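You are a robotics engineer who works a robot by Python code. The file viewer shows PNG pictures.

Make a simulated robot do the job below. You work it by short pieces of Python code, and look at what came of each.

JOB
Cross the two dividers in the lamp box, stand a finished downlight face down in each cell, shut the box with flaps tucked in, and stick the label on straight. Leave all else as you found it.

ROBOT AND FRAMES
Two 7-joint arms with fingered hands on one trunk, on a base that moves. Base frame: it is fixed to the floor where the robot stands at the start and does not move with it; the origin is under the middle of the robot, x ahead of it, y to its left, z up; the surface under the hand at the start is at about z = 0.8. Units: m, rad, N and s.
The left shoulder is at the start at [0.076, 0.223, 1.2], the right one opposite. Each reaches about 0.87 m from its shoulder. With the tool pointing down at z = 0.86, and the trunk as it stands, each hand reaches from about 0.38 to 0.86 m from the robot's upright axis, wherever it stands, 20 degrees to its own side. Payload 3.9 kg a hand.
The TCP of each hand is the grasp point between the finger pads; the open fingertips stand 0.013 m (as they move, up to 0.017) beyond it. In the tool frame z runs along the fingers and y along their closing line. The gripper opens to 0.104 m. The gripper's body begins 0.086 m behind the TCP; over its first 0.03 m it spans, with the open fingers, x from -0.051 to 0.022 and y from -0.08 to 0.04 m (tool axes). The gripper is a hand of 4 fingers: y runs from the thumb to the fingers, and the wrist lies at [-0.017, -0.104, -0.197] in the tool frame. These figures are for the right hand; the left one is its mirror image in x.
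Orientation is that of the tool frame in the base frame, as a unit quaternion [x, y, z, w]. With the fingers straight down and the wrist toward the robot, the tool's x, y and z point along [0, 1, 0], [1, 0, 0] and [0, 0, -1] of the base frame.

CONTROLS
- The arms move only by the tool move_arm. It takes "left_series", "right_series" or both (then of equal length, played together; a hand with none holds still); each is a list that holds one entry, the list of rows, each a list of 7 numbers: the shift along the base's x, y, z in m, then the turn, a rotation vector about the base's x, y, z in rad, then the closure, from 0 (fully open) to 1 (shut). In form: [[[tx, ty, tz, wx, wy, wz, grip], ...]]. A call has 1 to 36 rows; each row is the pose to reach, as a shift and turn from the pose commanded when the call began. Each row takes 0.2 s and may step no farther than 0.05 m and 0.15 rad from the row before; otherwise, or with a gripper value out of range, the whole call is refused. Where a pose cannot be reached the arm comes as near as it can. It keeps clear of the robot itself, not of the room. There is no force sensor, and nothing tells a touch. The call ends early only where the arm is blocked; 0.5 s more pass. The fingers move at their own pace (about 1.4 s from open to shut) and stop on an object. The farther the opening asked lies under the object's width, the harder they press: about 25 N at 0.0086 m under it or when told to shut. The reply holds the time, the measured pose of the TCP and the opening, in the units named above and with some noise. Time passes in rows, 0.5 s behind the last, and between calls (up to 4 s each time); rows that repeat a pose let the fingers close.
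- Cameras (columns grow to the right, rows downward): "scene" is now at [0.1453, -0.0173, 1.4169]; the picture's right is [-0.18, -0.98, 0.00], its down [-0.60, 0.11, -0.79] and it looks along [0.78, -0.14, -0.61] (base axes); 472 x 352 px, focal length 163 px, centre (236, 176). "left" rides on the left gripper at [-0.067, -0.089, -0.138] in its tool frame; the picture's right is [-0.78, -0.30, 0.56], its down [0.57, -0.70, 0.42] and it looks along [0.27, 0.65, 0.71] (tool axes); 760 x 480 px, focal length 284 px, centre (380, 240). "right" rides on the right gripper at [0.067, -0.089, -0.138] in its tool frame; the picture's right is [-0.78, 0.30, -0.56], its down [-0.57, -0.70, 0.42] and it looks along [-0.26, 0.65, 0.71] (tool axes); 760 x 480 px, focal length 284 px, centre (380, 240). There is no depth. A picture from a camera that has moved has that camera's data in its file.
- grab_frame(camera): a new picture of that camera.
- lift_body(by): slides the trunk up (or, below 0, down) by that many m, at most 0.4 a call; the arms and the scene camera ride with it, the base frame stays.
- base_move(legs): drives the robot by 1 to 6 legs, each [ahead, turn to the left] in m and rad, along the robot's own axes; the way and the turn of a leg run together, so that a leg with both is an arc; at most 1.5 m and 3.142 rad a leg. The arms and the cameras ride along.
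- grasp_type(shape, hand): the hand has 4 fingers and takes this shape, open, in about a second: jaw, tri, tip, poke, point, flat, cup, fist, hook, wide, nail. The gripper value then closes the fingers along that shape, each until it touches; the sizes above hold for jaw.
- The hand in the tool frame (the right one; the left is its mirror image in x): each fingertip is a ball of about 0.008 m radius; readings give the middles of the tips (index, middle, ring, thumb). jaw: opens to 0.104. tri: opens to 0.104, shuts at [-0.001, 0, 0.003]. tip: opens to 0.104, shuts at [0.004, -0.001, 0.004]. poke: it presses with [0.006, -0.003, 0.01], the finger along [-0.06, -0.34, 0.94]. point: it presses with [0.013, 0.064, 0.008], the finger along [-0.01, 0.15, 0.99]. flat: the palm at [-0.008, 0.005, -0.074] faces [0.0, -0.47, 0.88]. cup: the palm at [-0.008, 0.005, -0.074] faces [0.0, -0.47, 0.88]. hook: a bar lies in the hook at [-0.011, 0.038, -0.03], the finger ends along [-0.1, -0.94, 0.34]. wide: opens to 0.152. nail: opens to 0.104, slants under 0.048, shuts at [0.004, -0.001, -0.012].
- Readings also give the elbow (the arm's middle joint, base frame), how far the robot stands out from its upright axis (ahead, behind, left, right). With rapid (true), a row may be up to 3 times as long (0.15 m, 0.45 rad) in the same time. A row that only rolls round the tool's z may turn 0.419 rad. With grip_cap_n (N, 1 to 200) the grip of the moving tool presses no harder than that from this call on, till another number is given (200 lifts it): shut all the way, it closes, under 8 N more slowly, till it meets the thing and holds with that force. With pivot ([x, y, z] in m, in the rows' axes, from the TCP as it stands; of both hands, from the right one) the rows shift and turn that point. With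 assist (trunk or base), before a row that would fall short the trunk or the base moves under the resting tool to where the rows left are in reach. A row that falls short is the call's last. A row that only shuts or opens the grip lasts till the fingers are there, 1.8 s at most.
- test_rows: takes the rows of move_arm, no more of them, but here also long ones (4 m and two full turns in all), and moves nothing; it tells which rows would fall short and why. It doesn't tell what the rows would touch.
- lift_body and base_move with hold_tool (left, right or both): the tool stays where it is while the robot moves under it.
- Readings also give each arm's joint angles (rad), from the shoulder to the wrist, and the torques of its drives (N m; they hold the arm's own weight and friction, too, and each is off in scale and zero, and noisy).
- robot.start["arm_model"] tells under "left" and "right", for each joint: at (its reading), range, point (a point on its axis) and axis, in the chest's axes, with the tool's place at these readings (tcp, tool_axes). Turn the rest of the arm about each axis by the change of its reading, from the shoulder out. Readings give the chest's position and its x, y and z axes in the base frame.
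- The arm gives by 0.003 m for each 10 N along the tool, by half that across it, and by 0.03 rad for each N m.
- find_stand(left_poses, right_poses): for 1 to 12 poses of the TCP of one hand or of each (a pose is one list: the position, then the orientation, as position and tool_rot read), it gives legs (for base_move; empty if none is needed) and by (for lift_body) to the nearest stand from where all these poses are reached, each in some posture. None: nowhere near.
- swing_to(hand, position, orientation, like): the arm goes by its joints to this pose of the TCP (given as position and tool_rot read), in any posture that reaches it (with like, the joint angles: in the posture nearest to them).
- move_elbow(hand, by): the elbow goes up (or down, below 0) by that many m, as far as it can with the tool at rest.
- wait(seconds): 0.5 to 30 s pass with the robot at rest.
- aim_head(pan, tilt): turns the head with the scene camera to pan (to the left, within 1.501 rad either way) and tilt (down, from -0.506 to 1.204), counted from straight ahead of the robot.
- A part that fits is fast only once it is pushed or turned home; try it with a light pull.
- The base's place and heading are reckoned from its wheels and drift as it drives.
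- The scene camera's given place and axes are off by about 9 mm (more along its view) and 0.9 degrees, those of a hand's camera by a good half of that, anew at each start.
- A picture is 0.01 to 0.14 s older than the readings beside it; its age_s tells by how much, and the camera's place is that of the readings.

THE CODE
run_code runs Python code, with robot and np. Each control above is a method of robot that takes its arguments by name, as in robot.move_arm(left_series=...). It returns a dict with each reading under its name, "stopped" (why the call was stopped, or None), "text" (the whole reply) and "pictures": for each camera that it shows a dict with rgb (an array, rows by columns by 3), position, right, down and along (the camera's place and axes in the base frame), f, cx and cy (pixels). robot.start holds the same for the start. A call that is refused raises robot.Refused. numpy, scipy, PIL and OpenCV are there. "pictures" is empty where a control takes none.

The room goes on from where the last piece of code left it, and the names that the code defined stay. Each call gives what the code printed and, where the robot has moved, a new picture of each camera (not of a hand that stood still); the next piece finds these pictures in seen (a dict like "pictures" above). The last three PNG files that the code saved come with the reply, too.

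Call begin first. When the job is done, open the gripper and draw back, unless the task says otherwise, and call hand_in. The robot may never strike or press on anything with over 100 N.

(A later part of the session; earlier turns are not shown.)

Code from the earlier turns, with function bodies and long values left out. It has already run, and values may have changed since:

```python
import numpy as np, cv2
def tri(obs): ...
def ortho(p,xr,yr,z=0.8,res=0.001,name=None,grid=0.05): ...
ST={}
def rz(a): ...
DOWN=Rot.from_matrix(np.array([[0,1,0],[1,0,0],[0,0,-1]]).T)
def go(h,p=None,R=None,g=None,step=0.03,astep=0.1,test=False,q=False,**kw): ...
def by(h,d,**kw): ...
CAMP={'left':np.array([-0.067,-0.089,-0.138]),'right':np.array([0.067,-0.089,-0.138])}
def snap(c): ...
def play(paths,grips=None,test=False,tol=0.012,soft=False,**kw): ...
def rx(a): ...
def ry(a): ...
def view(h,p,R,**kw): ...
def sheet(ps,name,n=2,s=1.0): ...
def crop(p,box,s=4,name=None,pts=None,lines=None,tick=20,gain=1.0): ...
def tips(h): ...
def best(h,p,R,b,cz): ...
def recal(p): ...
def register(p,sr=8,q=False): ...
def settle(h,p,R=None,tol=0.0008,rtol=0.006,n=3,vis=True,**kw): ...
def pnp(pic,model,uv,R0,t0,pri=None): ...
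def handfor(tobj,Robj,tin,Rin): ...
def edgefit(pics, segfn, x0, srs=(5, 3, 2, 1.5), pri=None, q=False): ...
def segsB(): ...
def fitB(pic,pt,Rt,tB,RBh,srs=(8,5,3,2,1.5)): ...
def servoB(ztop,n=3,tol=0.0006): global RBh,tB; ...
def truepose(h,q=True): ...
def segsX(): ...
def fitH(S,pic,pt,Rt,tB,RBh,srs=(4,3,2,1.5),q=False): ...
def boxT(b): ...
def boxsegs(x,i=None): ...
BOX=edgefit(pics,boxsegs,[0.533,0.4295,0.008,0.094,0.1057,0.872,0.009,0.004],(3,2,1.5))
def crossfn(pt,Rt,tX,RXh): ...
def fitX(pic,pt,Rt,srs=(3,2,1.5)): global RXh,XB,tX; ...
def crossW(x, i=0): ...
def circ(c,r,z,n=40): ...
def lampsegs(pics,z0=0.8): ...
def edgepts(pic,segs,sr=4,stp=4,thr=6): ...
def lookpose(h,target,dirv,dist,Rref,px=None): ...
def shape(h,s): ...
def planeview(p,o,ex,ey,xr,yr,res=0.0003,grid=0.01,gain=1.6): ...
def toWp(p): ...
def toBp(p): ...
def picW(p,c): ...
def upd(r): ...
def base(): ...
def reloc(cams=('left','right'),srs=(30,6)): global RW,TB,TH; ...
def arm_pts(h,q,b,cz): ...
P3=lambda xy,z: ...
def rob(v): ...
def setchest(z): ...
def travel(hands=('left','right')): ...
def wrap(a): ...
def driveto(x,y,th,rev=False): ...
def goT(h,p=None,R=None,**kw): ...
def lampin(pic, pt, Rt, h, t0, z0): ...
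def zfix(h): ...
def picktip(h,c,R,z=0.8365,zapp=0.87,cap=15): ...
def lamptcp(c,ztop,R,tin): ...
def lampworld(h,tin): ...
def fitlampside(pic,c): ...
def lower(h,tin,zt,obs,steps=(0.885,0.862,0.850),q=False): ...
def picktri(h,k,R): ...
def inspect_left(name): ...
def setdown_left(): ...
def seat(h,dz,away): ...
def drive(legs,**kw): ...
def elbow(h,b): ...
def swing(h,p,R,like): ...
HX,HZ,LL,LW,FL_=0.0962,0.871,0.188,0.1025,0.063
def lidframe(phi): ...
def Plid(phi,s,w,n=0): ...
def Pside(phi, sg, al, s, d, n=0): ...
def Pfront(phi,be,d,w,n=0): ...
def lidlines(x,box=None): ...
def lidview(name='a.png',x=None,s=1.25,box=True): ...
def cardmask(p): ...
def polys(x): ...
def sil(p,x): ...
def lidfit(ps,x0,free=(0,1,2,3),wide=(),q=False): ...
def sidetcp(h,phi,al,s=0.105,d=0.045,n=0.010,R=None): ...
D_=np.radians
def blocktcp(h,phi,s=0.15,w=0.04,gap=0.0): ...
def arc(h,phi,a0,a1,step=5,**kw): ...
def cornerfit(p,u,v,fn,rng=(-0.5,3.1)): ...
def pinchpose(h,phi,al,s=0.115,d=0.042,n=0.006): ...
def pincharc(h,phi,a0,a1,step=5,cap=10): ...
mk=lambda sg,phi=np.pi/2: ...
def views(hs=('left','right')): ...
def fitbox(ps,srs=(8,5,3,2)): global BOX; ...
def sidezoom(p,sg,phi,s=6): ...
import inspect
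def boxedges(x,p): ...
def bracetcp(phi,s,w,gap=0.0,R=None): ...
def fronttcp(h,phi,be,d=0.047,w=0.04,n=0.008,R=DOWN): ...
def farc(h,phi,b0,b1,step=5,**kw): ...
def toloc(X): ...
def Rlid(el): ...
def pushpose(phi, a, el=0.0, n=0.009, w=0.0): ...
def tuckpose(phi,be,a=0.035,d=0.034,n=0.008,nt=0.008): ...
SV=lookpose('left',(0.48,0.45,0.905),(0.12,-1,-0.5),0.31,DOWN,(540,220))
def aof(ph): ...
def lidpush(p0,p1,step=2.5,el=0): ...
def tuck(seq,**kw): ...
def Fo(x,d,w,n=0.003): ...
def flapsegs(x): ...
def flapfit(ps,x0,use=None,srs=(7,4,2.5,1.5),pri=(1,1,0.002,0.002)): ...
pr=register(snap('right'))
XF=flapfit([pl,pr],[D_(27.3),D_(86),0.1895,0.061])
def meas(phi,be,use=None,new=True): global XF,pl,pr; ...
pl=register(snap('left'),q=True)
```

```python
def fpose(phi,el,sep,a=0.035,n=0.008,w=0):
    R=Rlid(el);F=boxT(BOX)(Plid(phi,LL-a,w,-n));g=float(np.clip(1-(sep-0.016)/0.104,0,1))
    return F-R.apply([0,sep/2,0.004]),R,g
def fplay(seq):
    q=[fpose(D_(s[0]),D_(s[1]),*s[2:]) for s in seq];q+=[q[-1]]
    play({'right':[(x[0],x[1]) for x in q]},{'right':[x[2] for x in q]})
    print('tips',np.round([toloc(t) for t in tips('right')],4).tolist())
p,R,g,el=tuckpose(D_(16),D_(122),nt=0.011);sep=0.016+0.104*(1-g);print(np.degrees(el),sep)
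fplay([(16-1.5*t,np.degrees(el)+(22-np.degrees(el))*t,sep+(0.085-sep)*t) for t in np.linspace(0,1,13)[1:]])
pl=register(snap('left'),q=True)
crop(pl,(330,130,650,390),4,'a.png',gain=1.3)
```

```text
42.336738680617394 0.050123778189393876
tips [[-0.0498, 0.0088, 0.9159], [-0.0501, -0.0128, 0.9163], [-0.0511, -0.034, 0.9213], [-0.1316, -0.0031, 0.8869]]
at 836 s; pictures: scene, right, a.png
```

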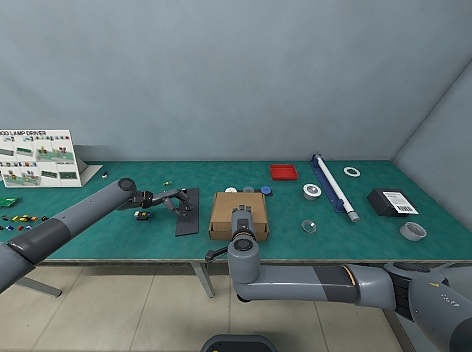

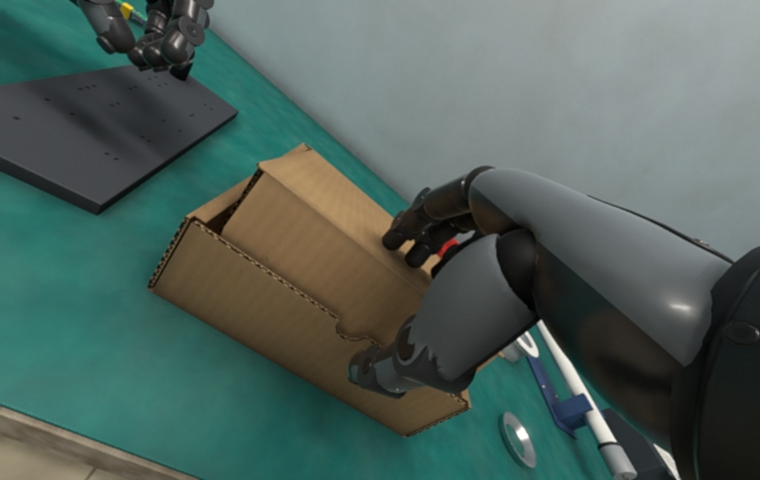

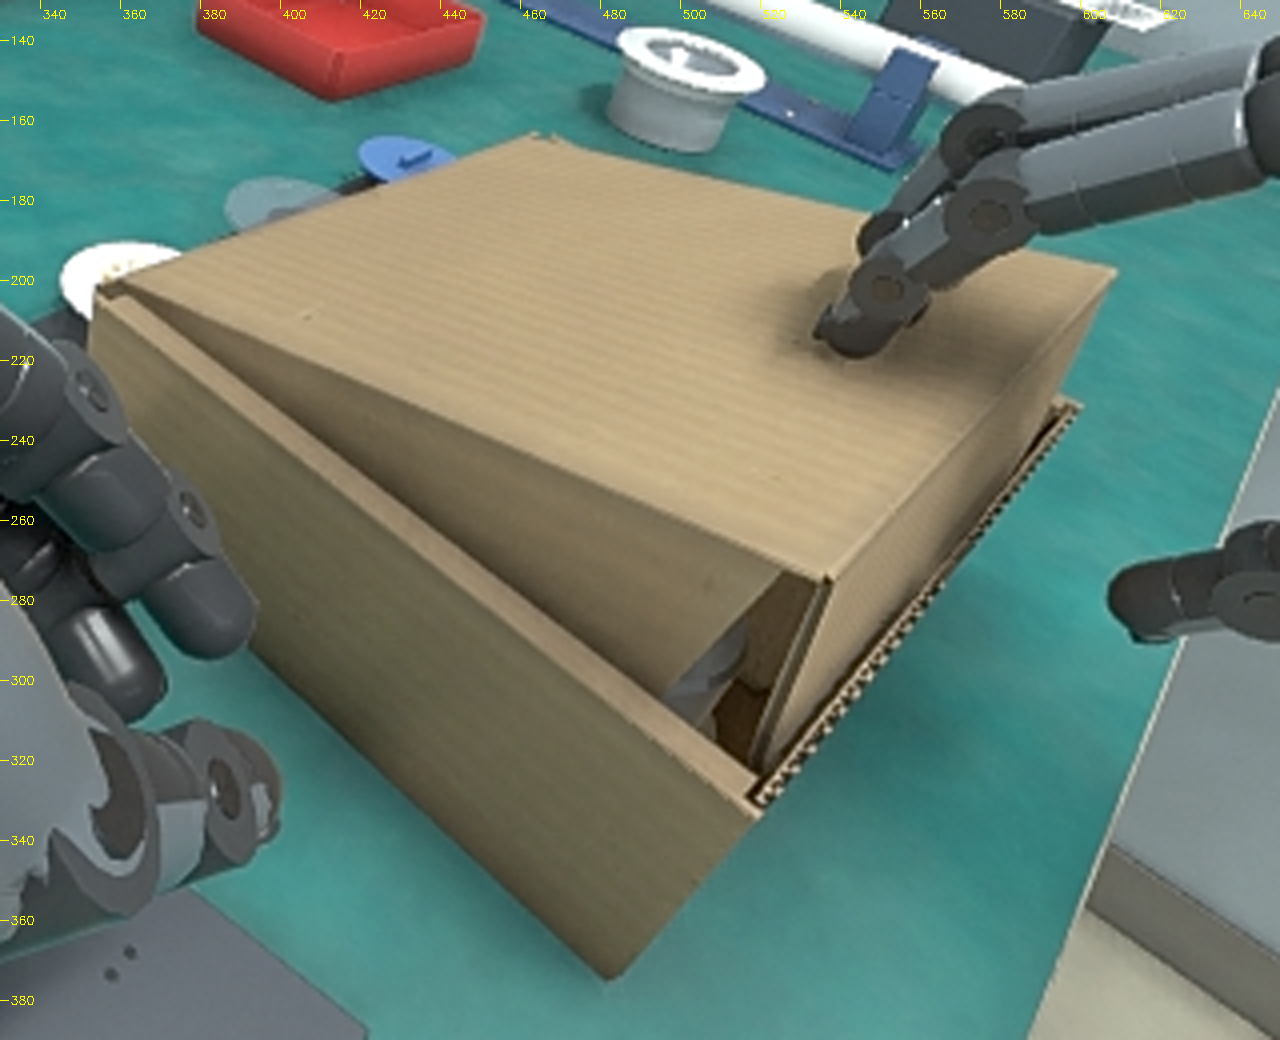

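```python
fplay([(a,22-(14.5-a)*0.5,0.085) for a in np.arange(13.5,3.9,-1)])
pl=register(snap('left'),q=True)
crop(pl,(330,130,650,390),4,'a.png',gain=1.3)
print(ST['right_joint torques'])
```

```text
tips [[-0.0596, 0.0075, 0.8892], [-0.0569, -0.0138, 0.8892], [-0.0591, -0.0357, 0.8944], [-0.1422, -0.0047, 0.867]]
[9.13, -1.17, 5.05, 5.54, -1.18, 0.03, 0.02]
at 838 s; pictures: scene, right, a.png
```

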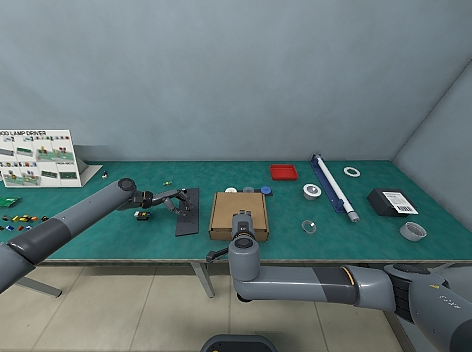

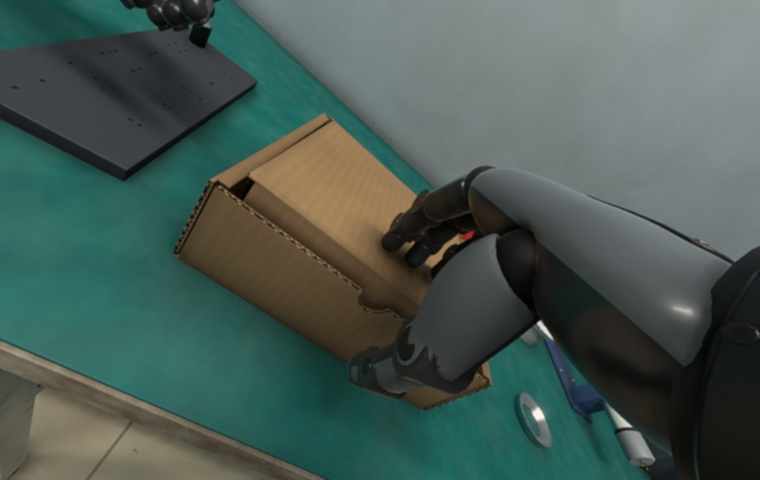

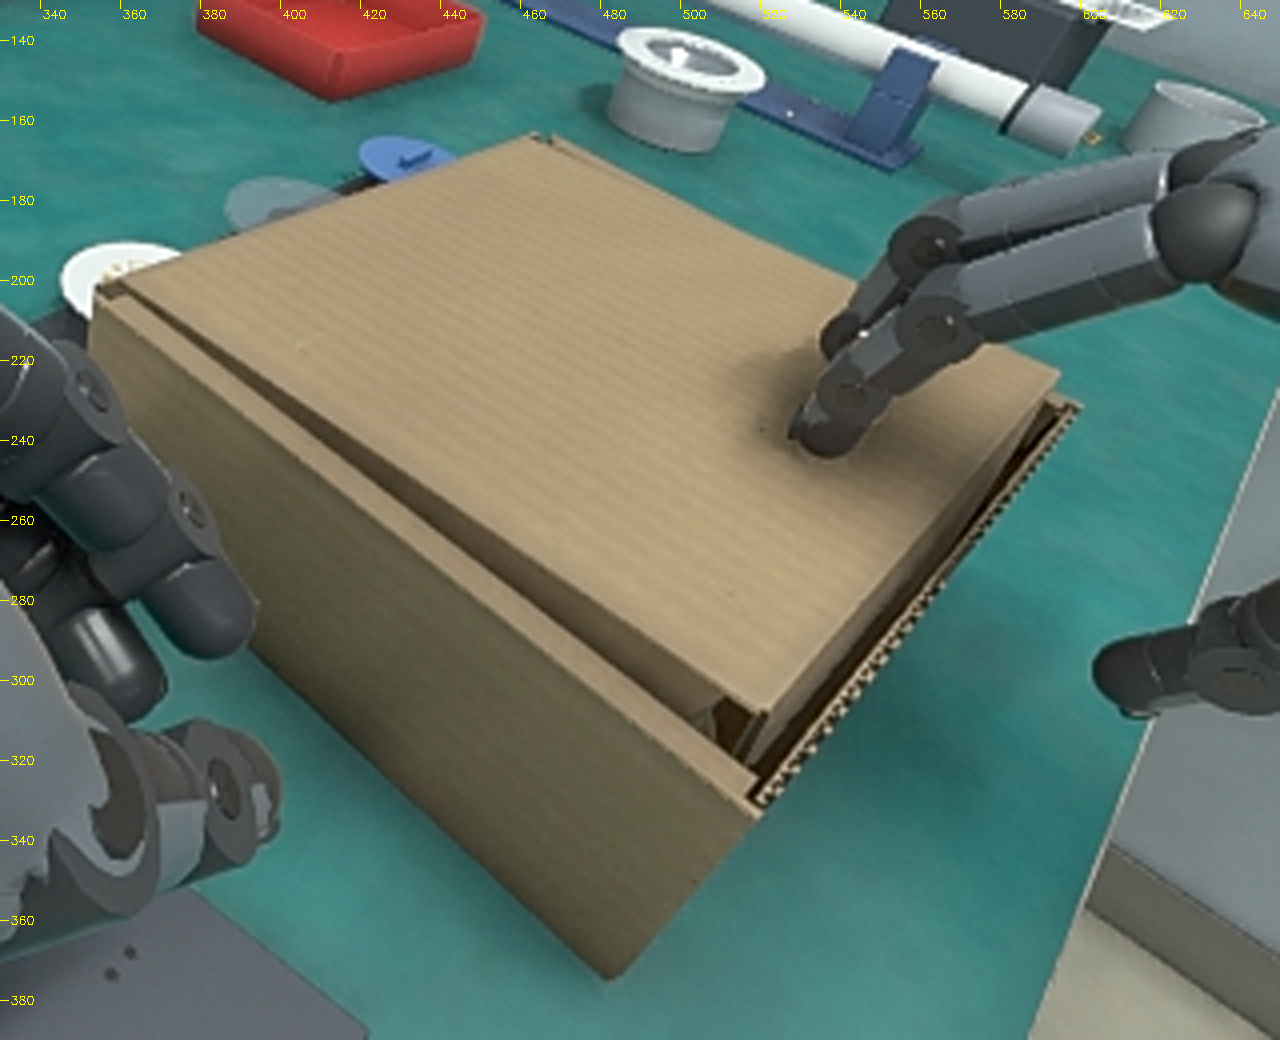

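```python
fplay([(a,17,0.085) for a in [3.5,2.5,1.5,0.7,0.0]])
pl=register(snap('left'),q=True)
crop(pl,(330,130,650,390),4,'a.png',gain=1.3)
print(ST['right_joint torques'])
```

```text
tips [[-0.0596, 0.0077, 0.8777], [-0.0584, -0.0143, 0.8779], [-0.0591, -0.0355, 0.8829], [-0.1422, -0.0044, 0.8555]]
[9.59, -1.17, 5.16, 5.37, -1.37, 0.02, 0.04]
at 840 s; pictures: scene, right, a.png
```

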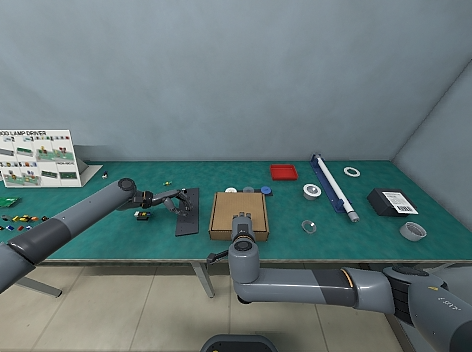

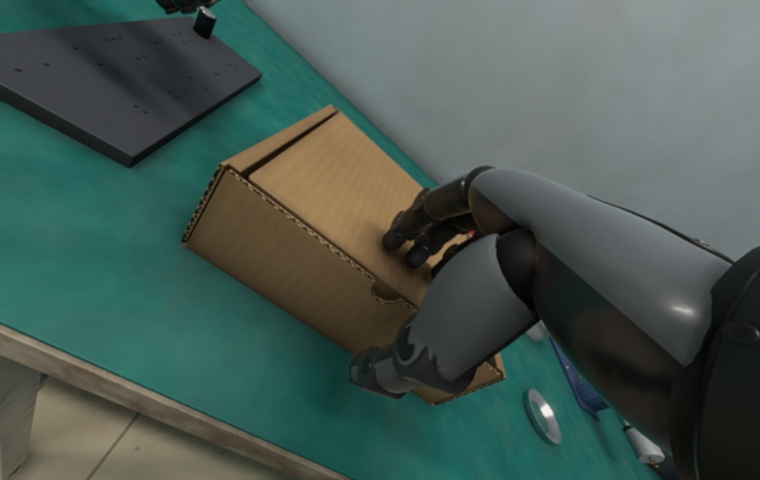

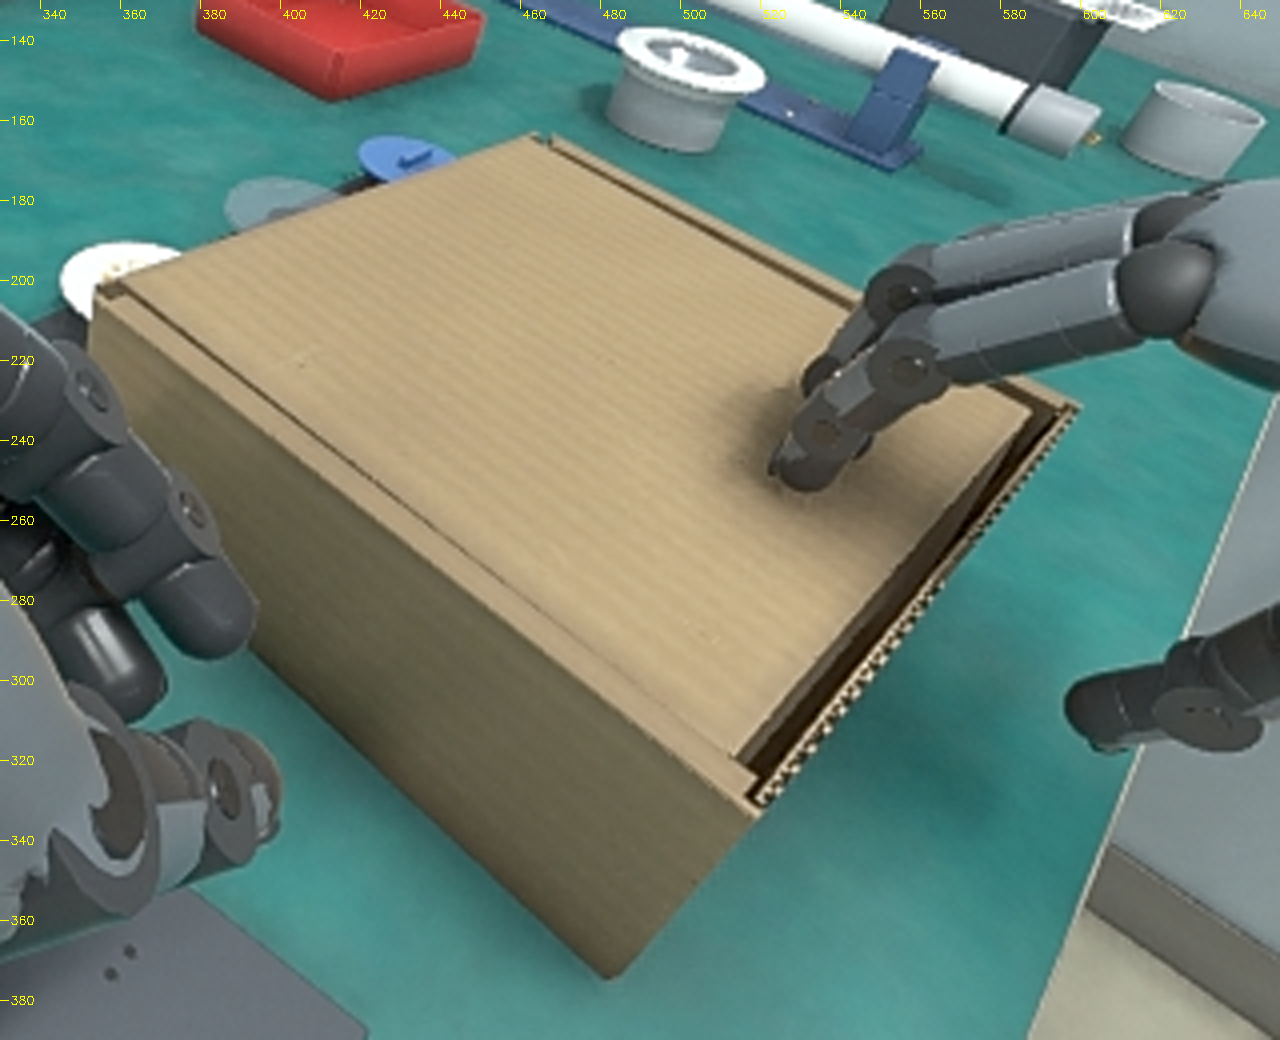

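```python
fplay([(0,17,0.085,0.035,0.008+n_) for n_ in [0.002,0.004,0.007,0.010,0.014,0.018]])
upd(robot.wait(seconds=3))
pl=register(snap('left'),q=True)
crop(pl,(330,130,650,390),4,'a.png',gain=1.3)
```

```text
tips [[-0.0592, 0.007, 0.8944], [-0.058, -0.015, 0.8946], [-0.0588, -0.0362, 0.8997], [-0.1419, -0.0052, 0.8723]]
at 844 s; pictures: scene, right, a.png
```

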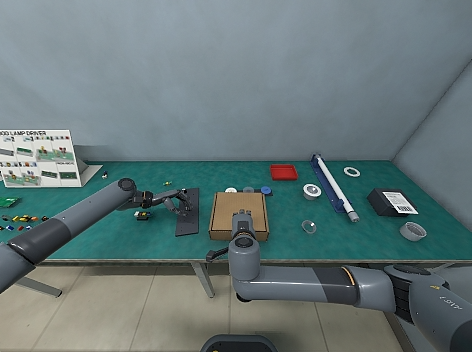

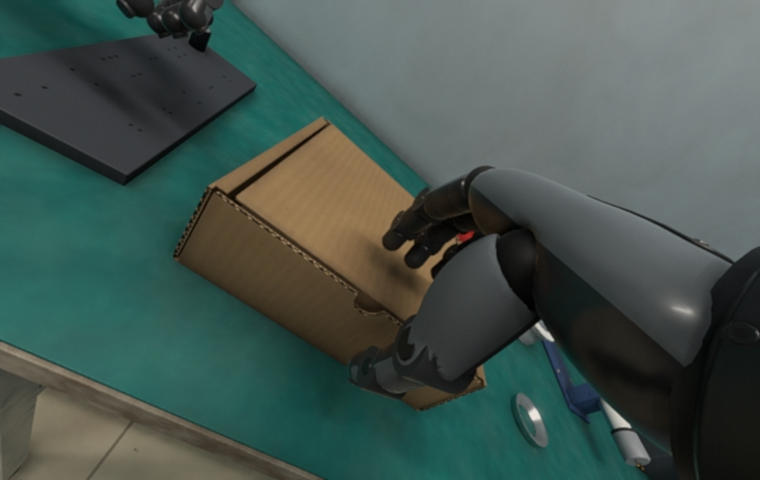

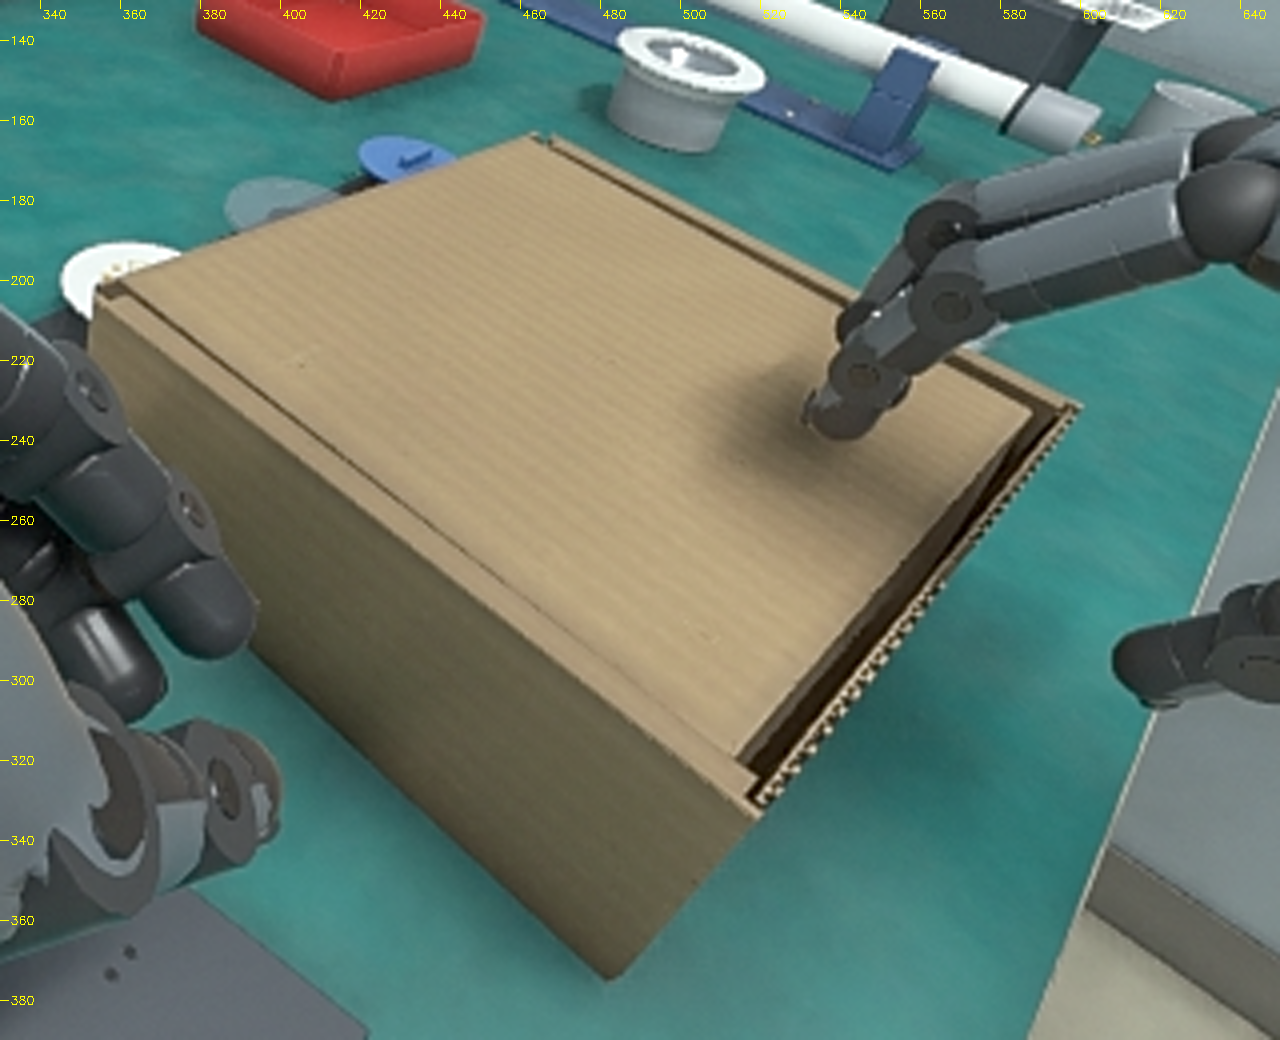

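```python
by('right',[-0.01,0,0.05])
goT('left',SV[0]+[0,0,0.12],SV[1])
ps=views()
fitbox(ps)
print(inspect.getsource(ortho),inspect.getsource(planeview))
```

```text
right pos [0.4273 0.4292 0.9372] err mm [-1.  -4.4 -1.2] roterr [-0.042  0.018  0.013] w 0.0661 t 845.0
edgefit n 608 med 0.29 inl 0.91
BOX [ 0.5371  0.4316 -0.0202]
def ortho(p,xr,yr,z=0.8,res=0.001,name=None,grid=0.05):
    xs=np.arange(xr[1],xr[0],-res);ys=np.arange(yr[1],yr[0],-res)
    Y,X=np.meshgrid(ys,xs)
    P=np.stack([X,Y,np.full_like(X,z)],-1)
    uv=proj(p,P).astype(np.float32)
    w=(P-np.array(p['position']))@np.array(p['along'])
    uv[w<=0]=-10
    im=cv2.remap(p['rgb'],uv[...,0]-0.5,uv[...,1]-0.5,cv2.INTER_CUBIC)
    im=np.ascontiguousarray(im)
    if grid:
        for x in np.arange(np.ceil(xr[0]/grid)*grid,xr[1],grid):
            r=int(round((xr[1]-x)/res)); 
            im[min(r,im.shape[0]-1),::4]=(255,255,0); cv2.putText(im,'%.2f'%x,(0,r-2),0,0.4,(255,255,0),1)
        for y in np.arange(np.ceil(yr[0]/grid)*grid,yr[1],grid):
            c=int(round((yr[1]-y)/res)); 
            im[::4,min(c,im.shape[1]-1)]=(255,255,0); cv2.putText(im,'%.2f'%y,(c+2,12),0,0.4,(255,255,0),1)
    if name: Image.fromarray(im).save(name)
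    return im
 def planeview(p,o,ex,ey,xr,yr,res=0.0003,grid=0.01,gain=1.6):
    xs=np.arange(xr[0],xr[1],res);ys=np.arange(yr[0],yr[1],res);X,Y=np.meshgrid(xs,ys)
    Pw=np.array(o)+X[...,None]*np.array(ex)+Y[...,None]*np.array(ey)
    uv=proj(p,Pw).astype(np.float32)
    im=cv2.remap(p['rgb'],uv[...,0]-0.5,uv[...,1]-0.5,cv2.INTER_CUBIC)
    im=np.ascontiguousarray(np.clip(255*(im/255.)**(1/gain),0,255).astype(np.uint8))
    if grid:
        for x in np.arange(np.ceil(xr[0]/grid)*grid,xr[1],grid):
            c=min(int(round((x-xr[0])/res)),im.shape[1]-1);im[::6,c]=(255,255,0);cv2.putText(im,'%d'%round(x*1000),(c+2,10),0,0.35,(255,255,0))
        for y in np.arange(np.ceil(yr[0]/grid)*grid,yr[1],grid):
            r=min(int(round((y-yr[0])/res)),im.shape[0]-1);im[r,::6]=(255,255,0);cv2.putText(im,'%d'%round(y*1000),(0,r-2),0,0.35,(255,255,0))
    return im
at 851 s; pictures: scene, right, left
```

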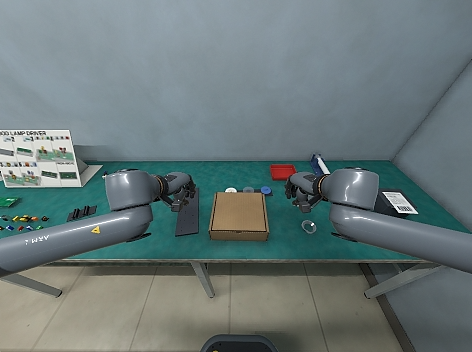

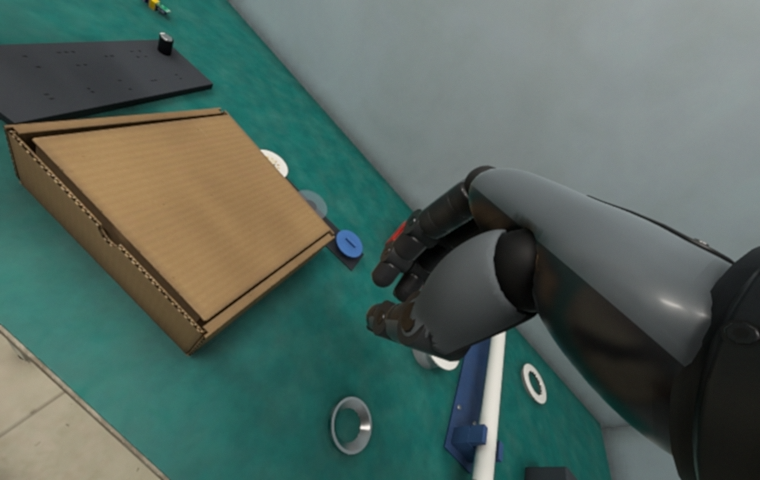

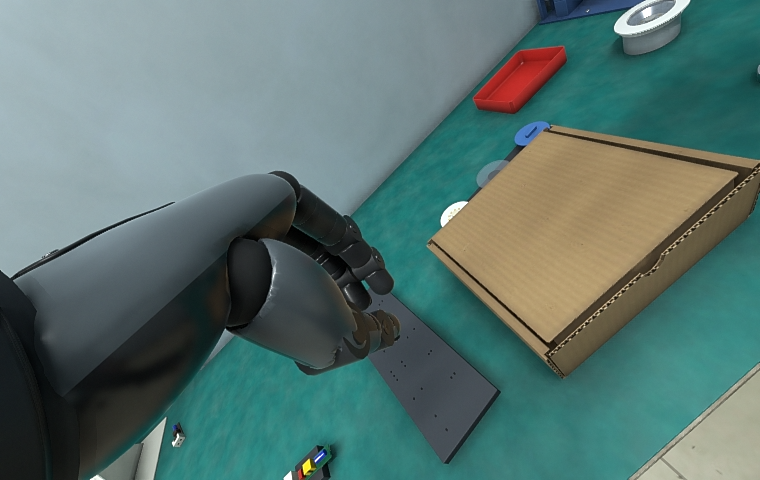

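```python
sheet([ortho(p,(0.42,0.66),(0.30,0.56),0.871,0.0003,grid=0.02) for p in ps],'a.png')
for a,b,nm in[((549,343.5),(30.5,138.5),'lidFL'),((739,172.5),(203,322),'lidFR')]:
    X,e=tri([(ps[0],*a),(ps[1],*b)]);print(nm,toloc(X),e)
```

```text
lidFL [-0.0896  0.1023  0.8674] [array([-0.1, -0.1]), array([-0.2,  0. ])]
lidFR [-0.0899 -0.1023  0.868 ] [array([1.2, 0.5]), array([ 0.8, -0.7])]
at 851 s; pictures: a.png
```

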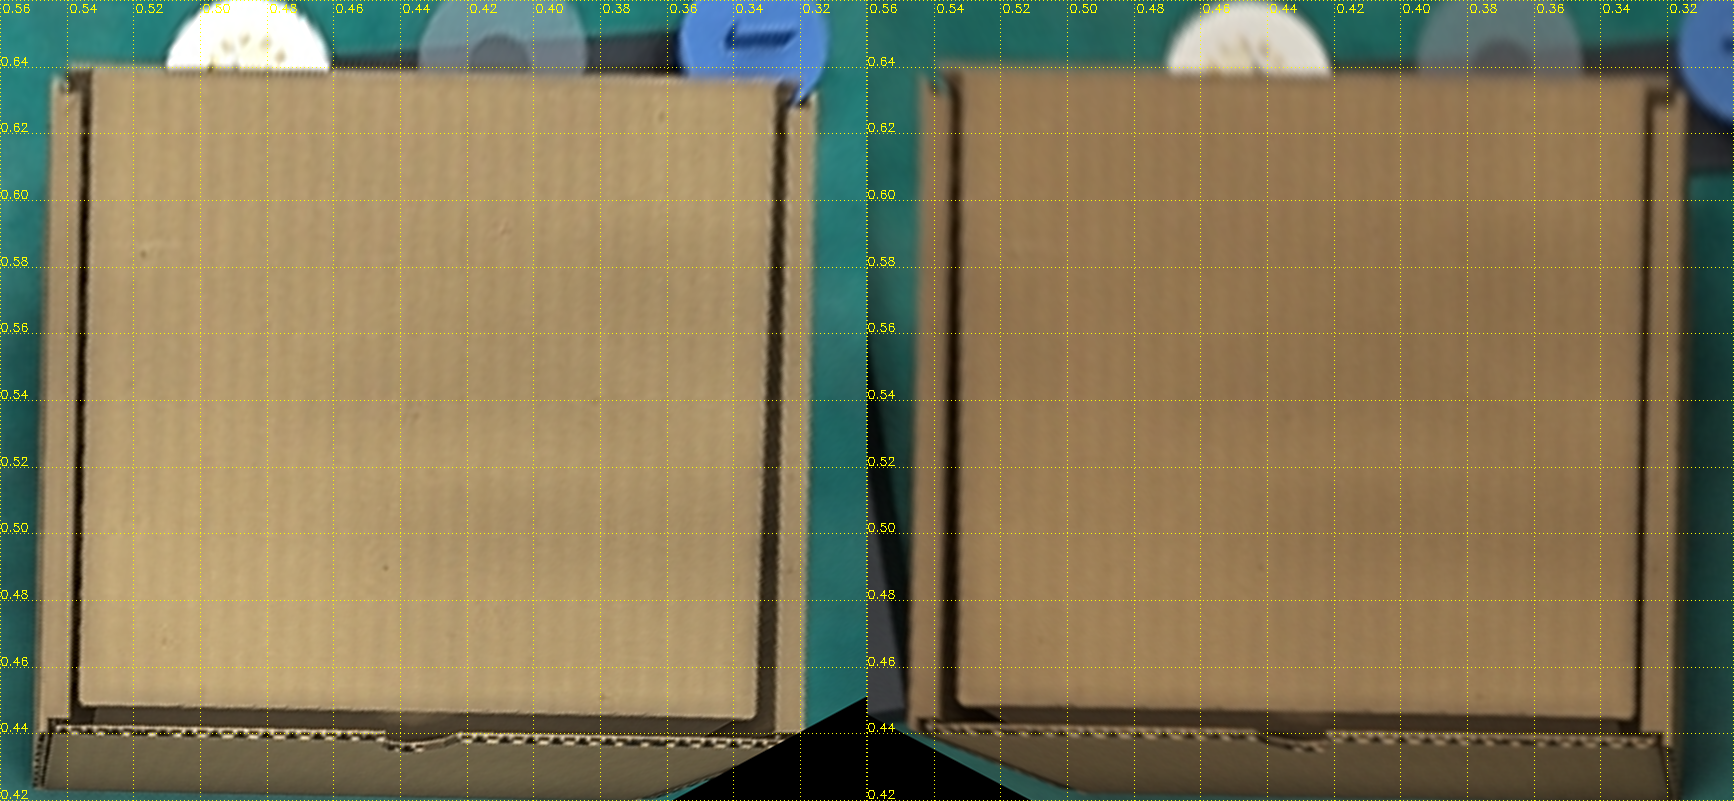

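```python
LAB0=np.array([0.59,-0.29,0.86])
cands=[]
for dirv,Rref in [((0.5,-0.4,-1),rz(-0.7)*ry(-0.5)*DOWN),((0.3,-0.8,-1),rz(-0.7)*ry(-0.5)*DOWN),((0.8,-0.3,-0.7),rz(-0.7)*ry(-0.7)*DOWN)]:
    p,R=lookpose('right',LAB0,dirv,0.30,Rref,(230,230));cands.append((p,R))
    print(p,np.round(R.as_matrix().T,2).tolist(),p+R.apply(CAMP['right']),best('right',p,R,base(),ST['chest position'][2]),go('right',p,R,test=True)[:200])
```

```text
[ 0.4821 -0.319   0.9945] [[0.67, 0.73, -0.13], [0.74, -0.66, 0.1], [-0.02, -0.16, -0.99]] [ 0.4637 -0.1889  1.1126] (np.float64(1.1111177905096126), array([ 0.055 ,  1.3873, -0.1417,  1.3161,  0.8384, -0.896 ,  0.7213])) every row is in reach
[ 0.4954 -0.2608  1.0041] [[0.8, 0.49, -0.35], [0.58, -0.79, 0.21], [-0.17, -0.36, -0.92]] [ 0.5216 -0.1075  1.0881] (np.float64(0.6883881501246538), array([ 0.2181,  1.3026, -0.3392,  1.4765,  0.3922, -1.3187,  1.1109])) every row is in reach
[ 0.4509 -0.3357  0.9556] [[0.54, 0.84, 0.03], [0.77, -0.51, 0.38], [0.33, -0.19, -0.92]] [ 0.3727 -0.2085  1.0501] (np.float64(1.1111625773569447), array([-0.0408,  0.7634,  0.5835,  1.3759,  0.6864, -0.7361, -0.0042])) every row is in reach
at 851 s; pictures: scene
```

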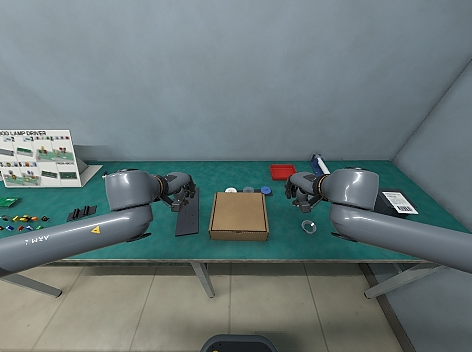

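```python
goT('right',np.array([0.50,0.0,1.06]),cands[1][1],g=0.9,astep=0.08)
LP=[]
for k in (1,0,2):
    LP.append(register(view('right',*cands[k],astep=0.08)))
sheet(LP,'a.png')
```

```text
register: too few 2
register: too few 4
reg n 5 dp mm [-0.8  2.3  0.7] med 0.11
at 863 s; pictures: scene, right, a.png
```

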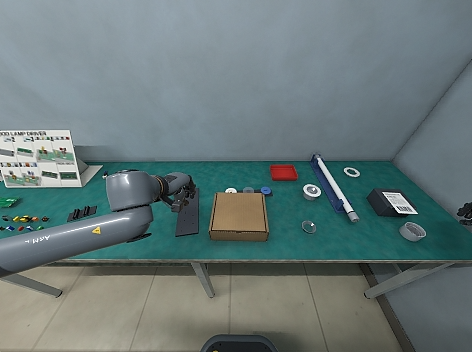

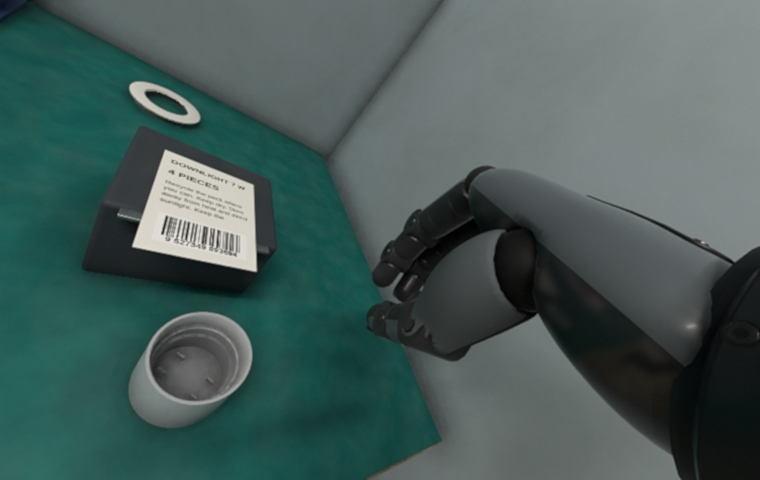

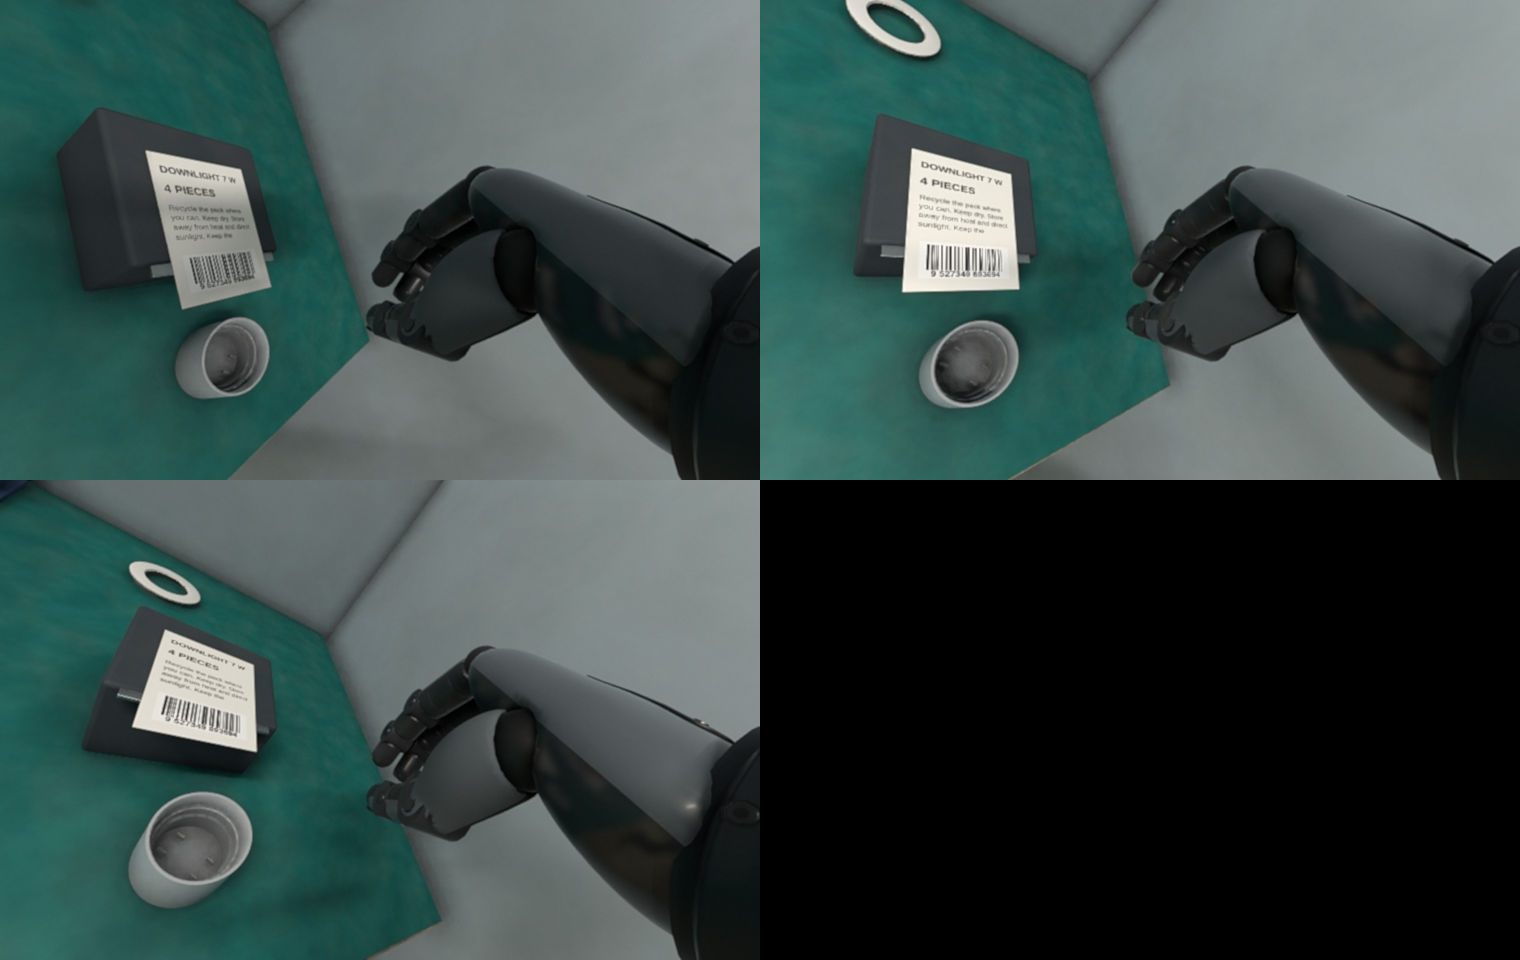

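```python
sheet([crop(LP[0],(50,95,290,325),4,gain=1.3),crop(LP[1],(80,95,300,325),4,gain=1.3)],'a.png')
crop(LP[2],(70,110,290,320),4,'b.png',gain=1.3)
```

```text
at 863 s; pictures: a.png, b.png
```

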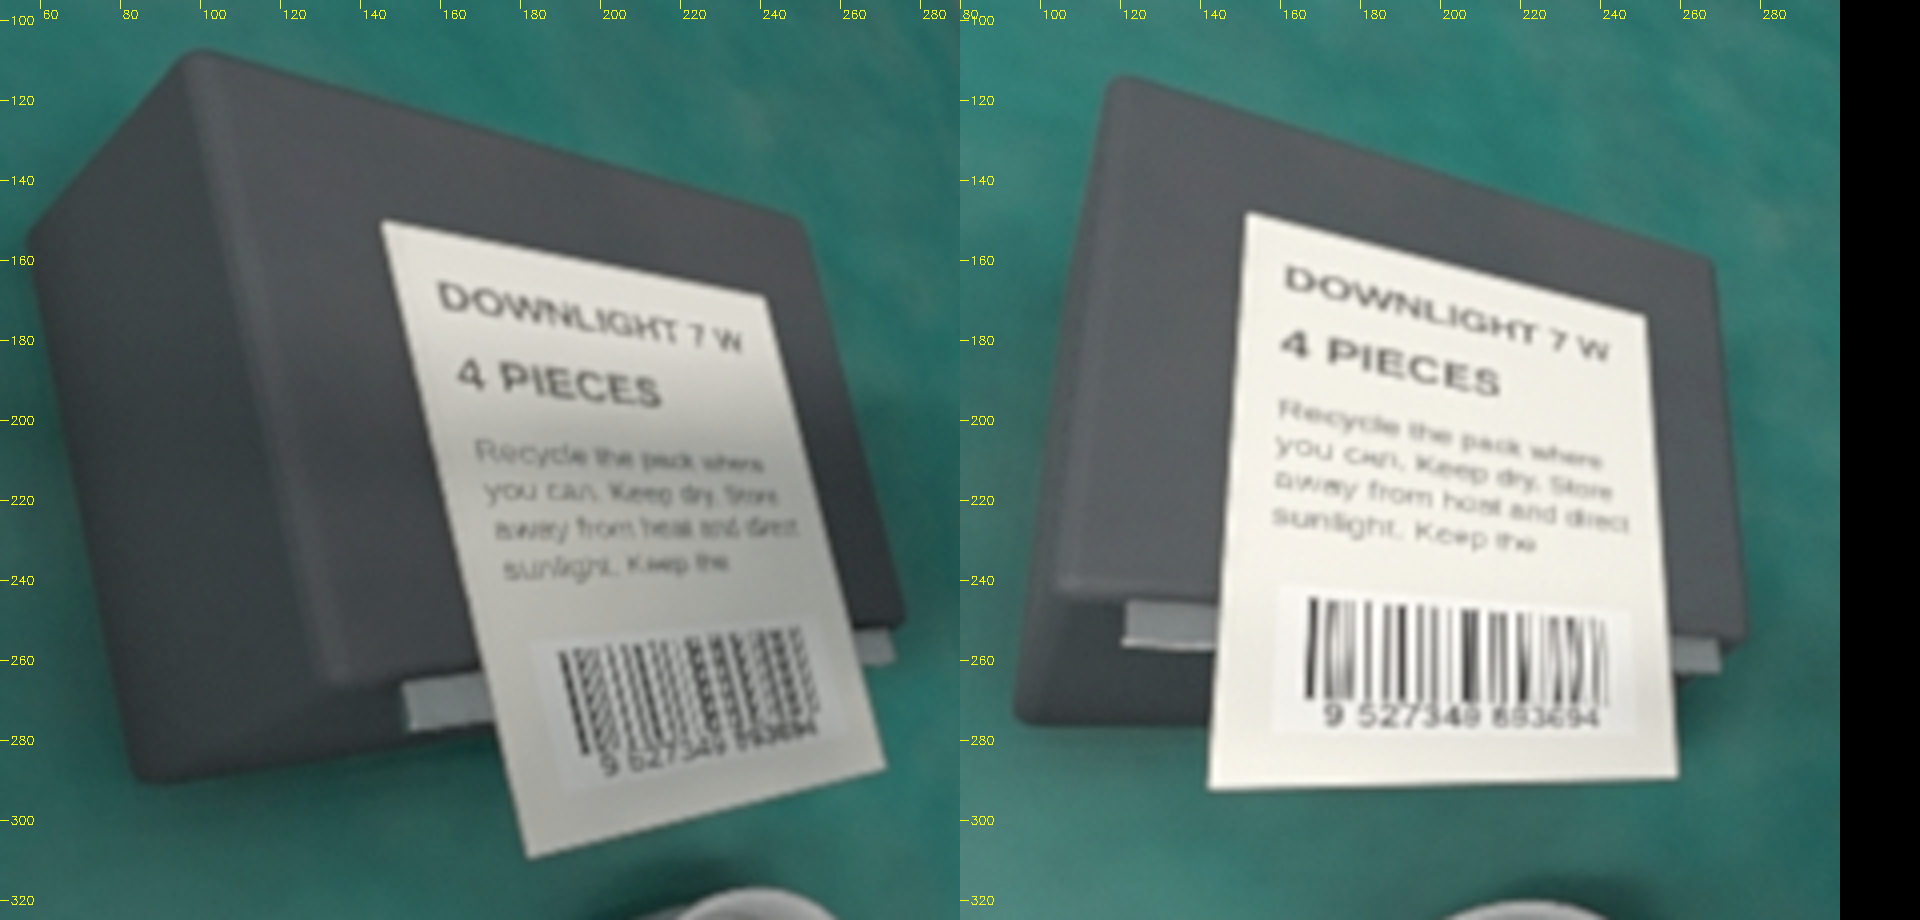

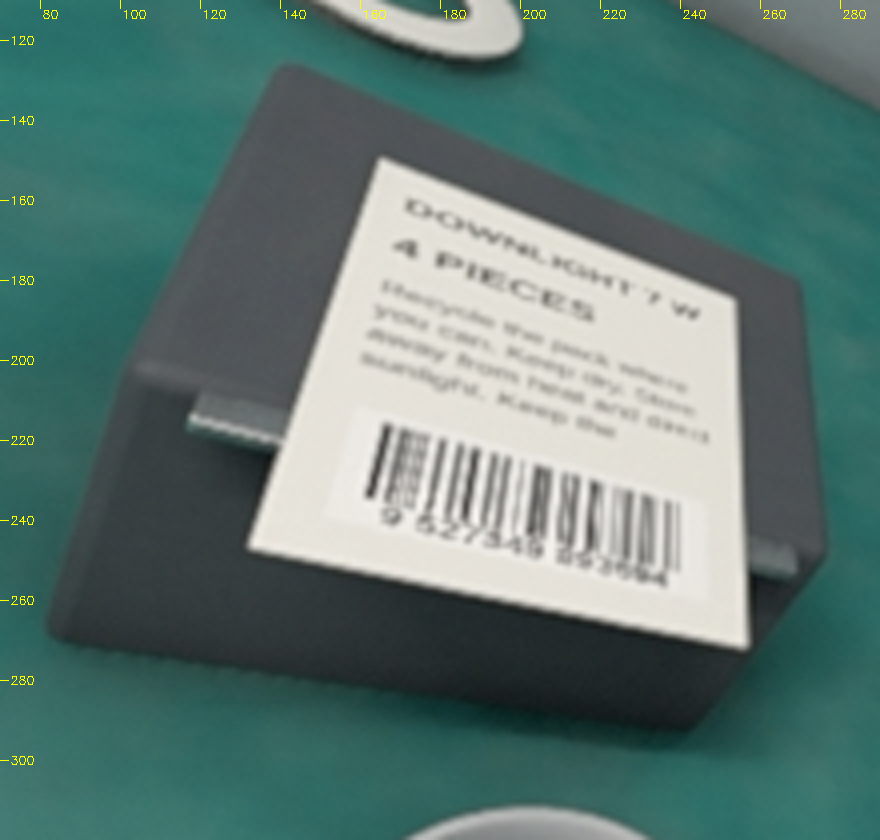

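```python
LP[2]['dp']=np.zeros(3);recal(LP[2])
pts={'farL':[(145.3,150),(151.7,147.7),(164.7,149)],'farR':[(241.3,169),(251.3,174),(254,184.5)],'nearR':[(271.7,287.3),(259.5,289.2),(257.3,272.5)],'nearL':[(181.7,310),(141.7,292.5),(131.5,247)],
'peelL':[(152,278),(120.3,256.7),(116.5,217.5)],'peelR':[(273.7,260.3),(270,263),(269.5,254.5)],'peelLroot':[(150.3,265),(121.5,245),(120,207.5)],'baseFL':[(84,291),(93.5,276),(82,269)]}
LC={}
for k,v in pts.items():
    X,e=tri([(p,*uv) for p,uv in zip(LP,v)]);LC[k]=X;print(k,X,e)
print(np.linalg.norm(LC['farL']-LC['farR']),np.linalg.norm(LC['nearL']-LC['nearR']),np.linalg.norm(LC['farL']-LC['nearL']),np.linalg.norm(LC['farR']-LC['nearR']))
X,e=tri([(LP[0],236,355.5),(LP[1],976-760,358),(LP[2],199,355.5)]);print('cup rim c',X,e)
sheet([ortho(LP[1],(0.38,0.72),(-0.45,-0.15),z,0.0005,grid=0.02) for z in(0.835,0.86)],'a.png')
```

```text
farL [ 0.64   -0.2288  0.8762] [array([-0.2, -0.1]), array([1.1, 0.3]), array([-0.8, -0.3])]
farR [ 0.6356 -0.305   0.8762] [array([-0.1, -0. ]), array([1.1, 0.2]), array([-1. , -0.2])]
nearR [ 0.5221 -0.2988  0.8744] [array([-0.2, -0.2]), array([1.3, 0.4]), array([-1.2, -0.3])]
nearL [ 0.5269 -0.222   0.8746] [array([-0.4,  0.2]), array([ 1.5, -0.1]), array([-1.1, -0.3])]
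peelL [ 0.5521 -0.2121  0.8718] [array([-1.1,  0.3]), array([1.9, 0.4]), array([-0.6, -0.7])]
peelR [ 0.5459 -0.3126  0.8724] [array([-0.2, -0.2]), array([1.3, 0.3]), array([-1.2, -0.2])]
peelLroot [ 0.56   -0.2124  0.8735] [array([-1.1,  0.7]), array([ 1.8, -0.1]), array([-0.5, -0.6])]
baseFL [ 0.5617 -0.2037  0.8017] [array([-0.6,  0.4]), array([ 2. , -0.2]), array([-1.5, -0.2])]
0.07630620682705183 0.07694452224294503 0.11335219737111474 0.11363670378780834
cup rim c [ 0.476  -0.2732  0.8362] [array([-1.1, -0.8]), array([0.5, 2.4]), array([ 0.6, -1.6])]
at 863 s; pictures: a.png
```

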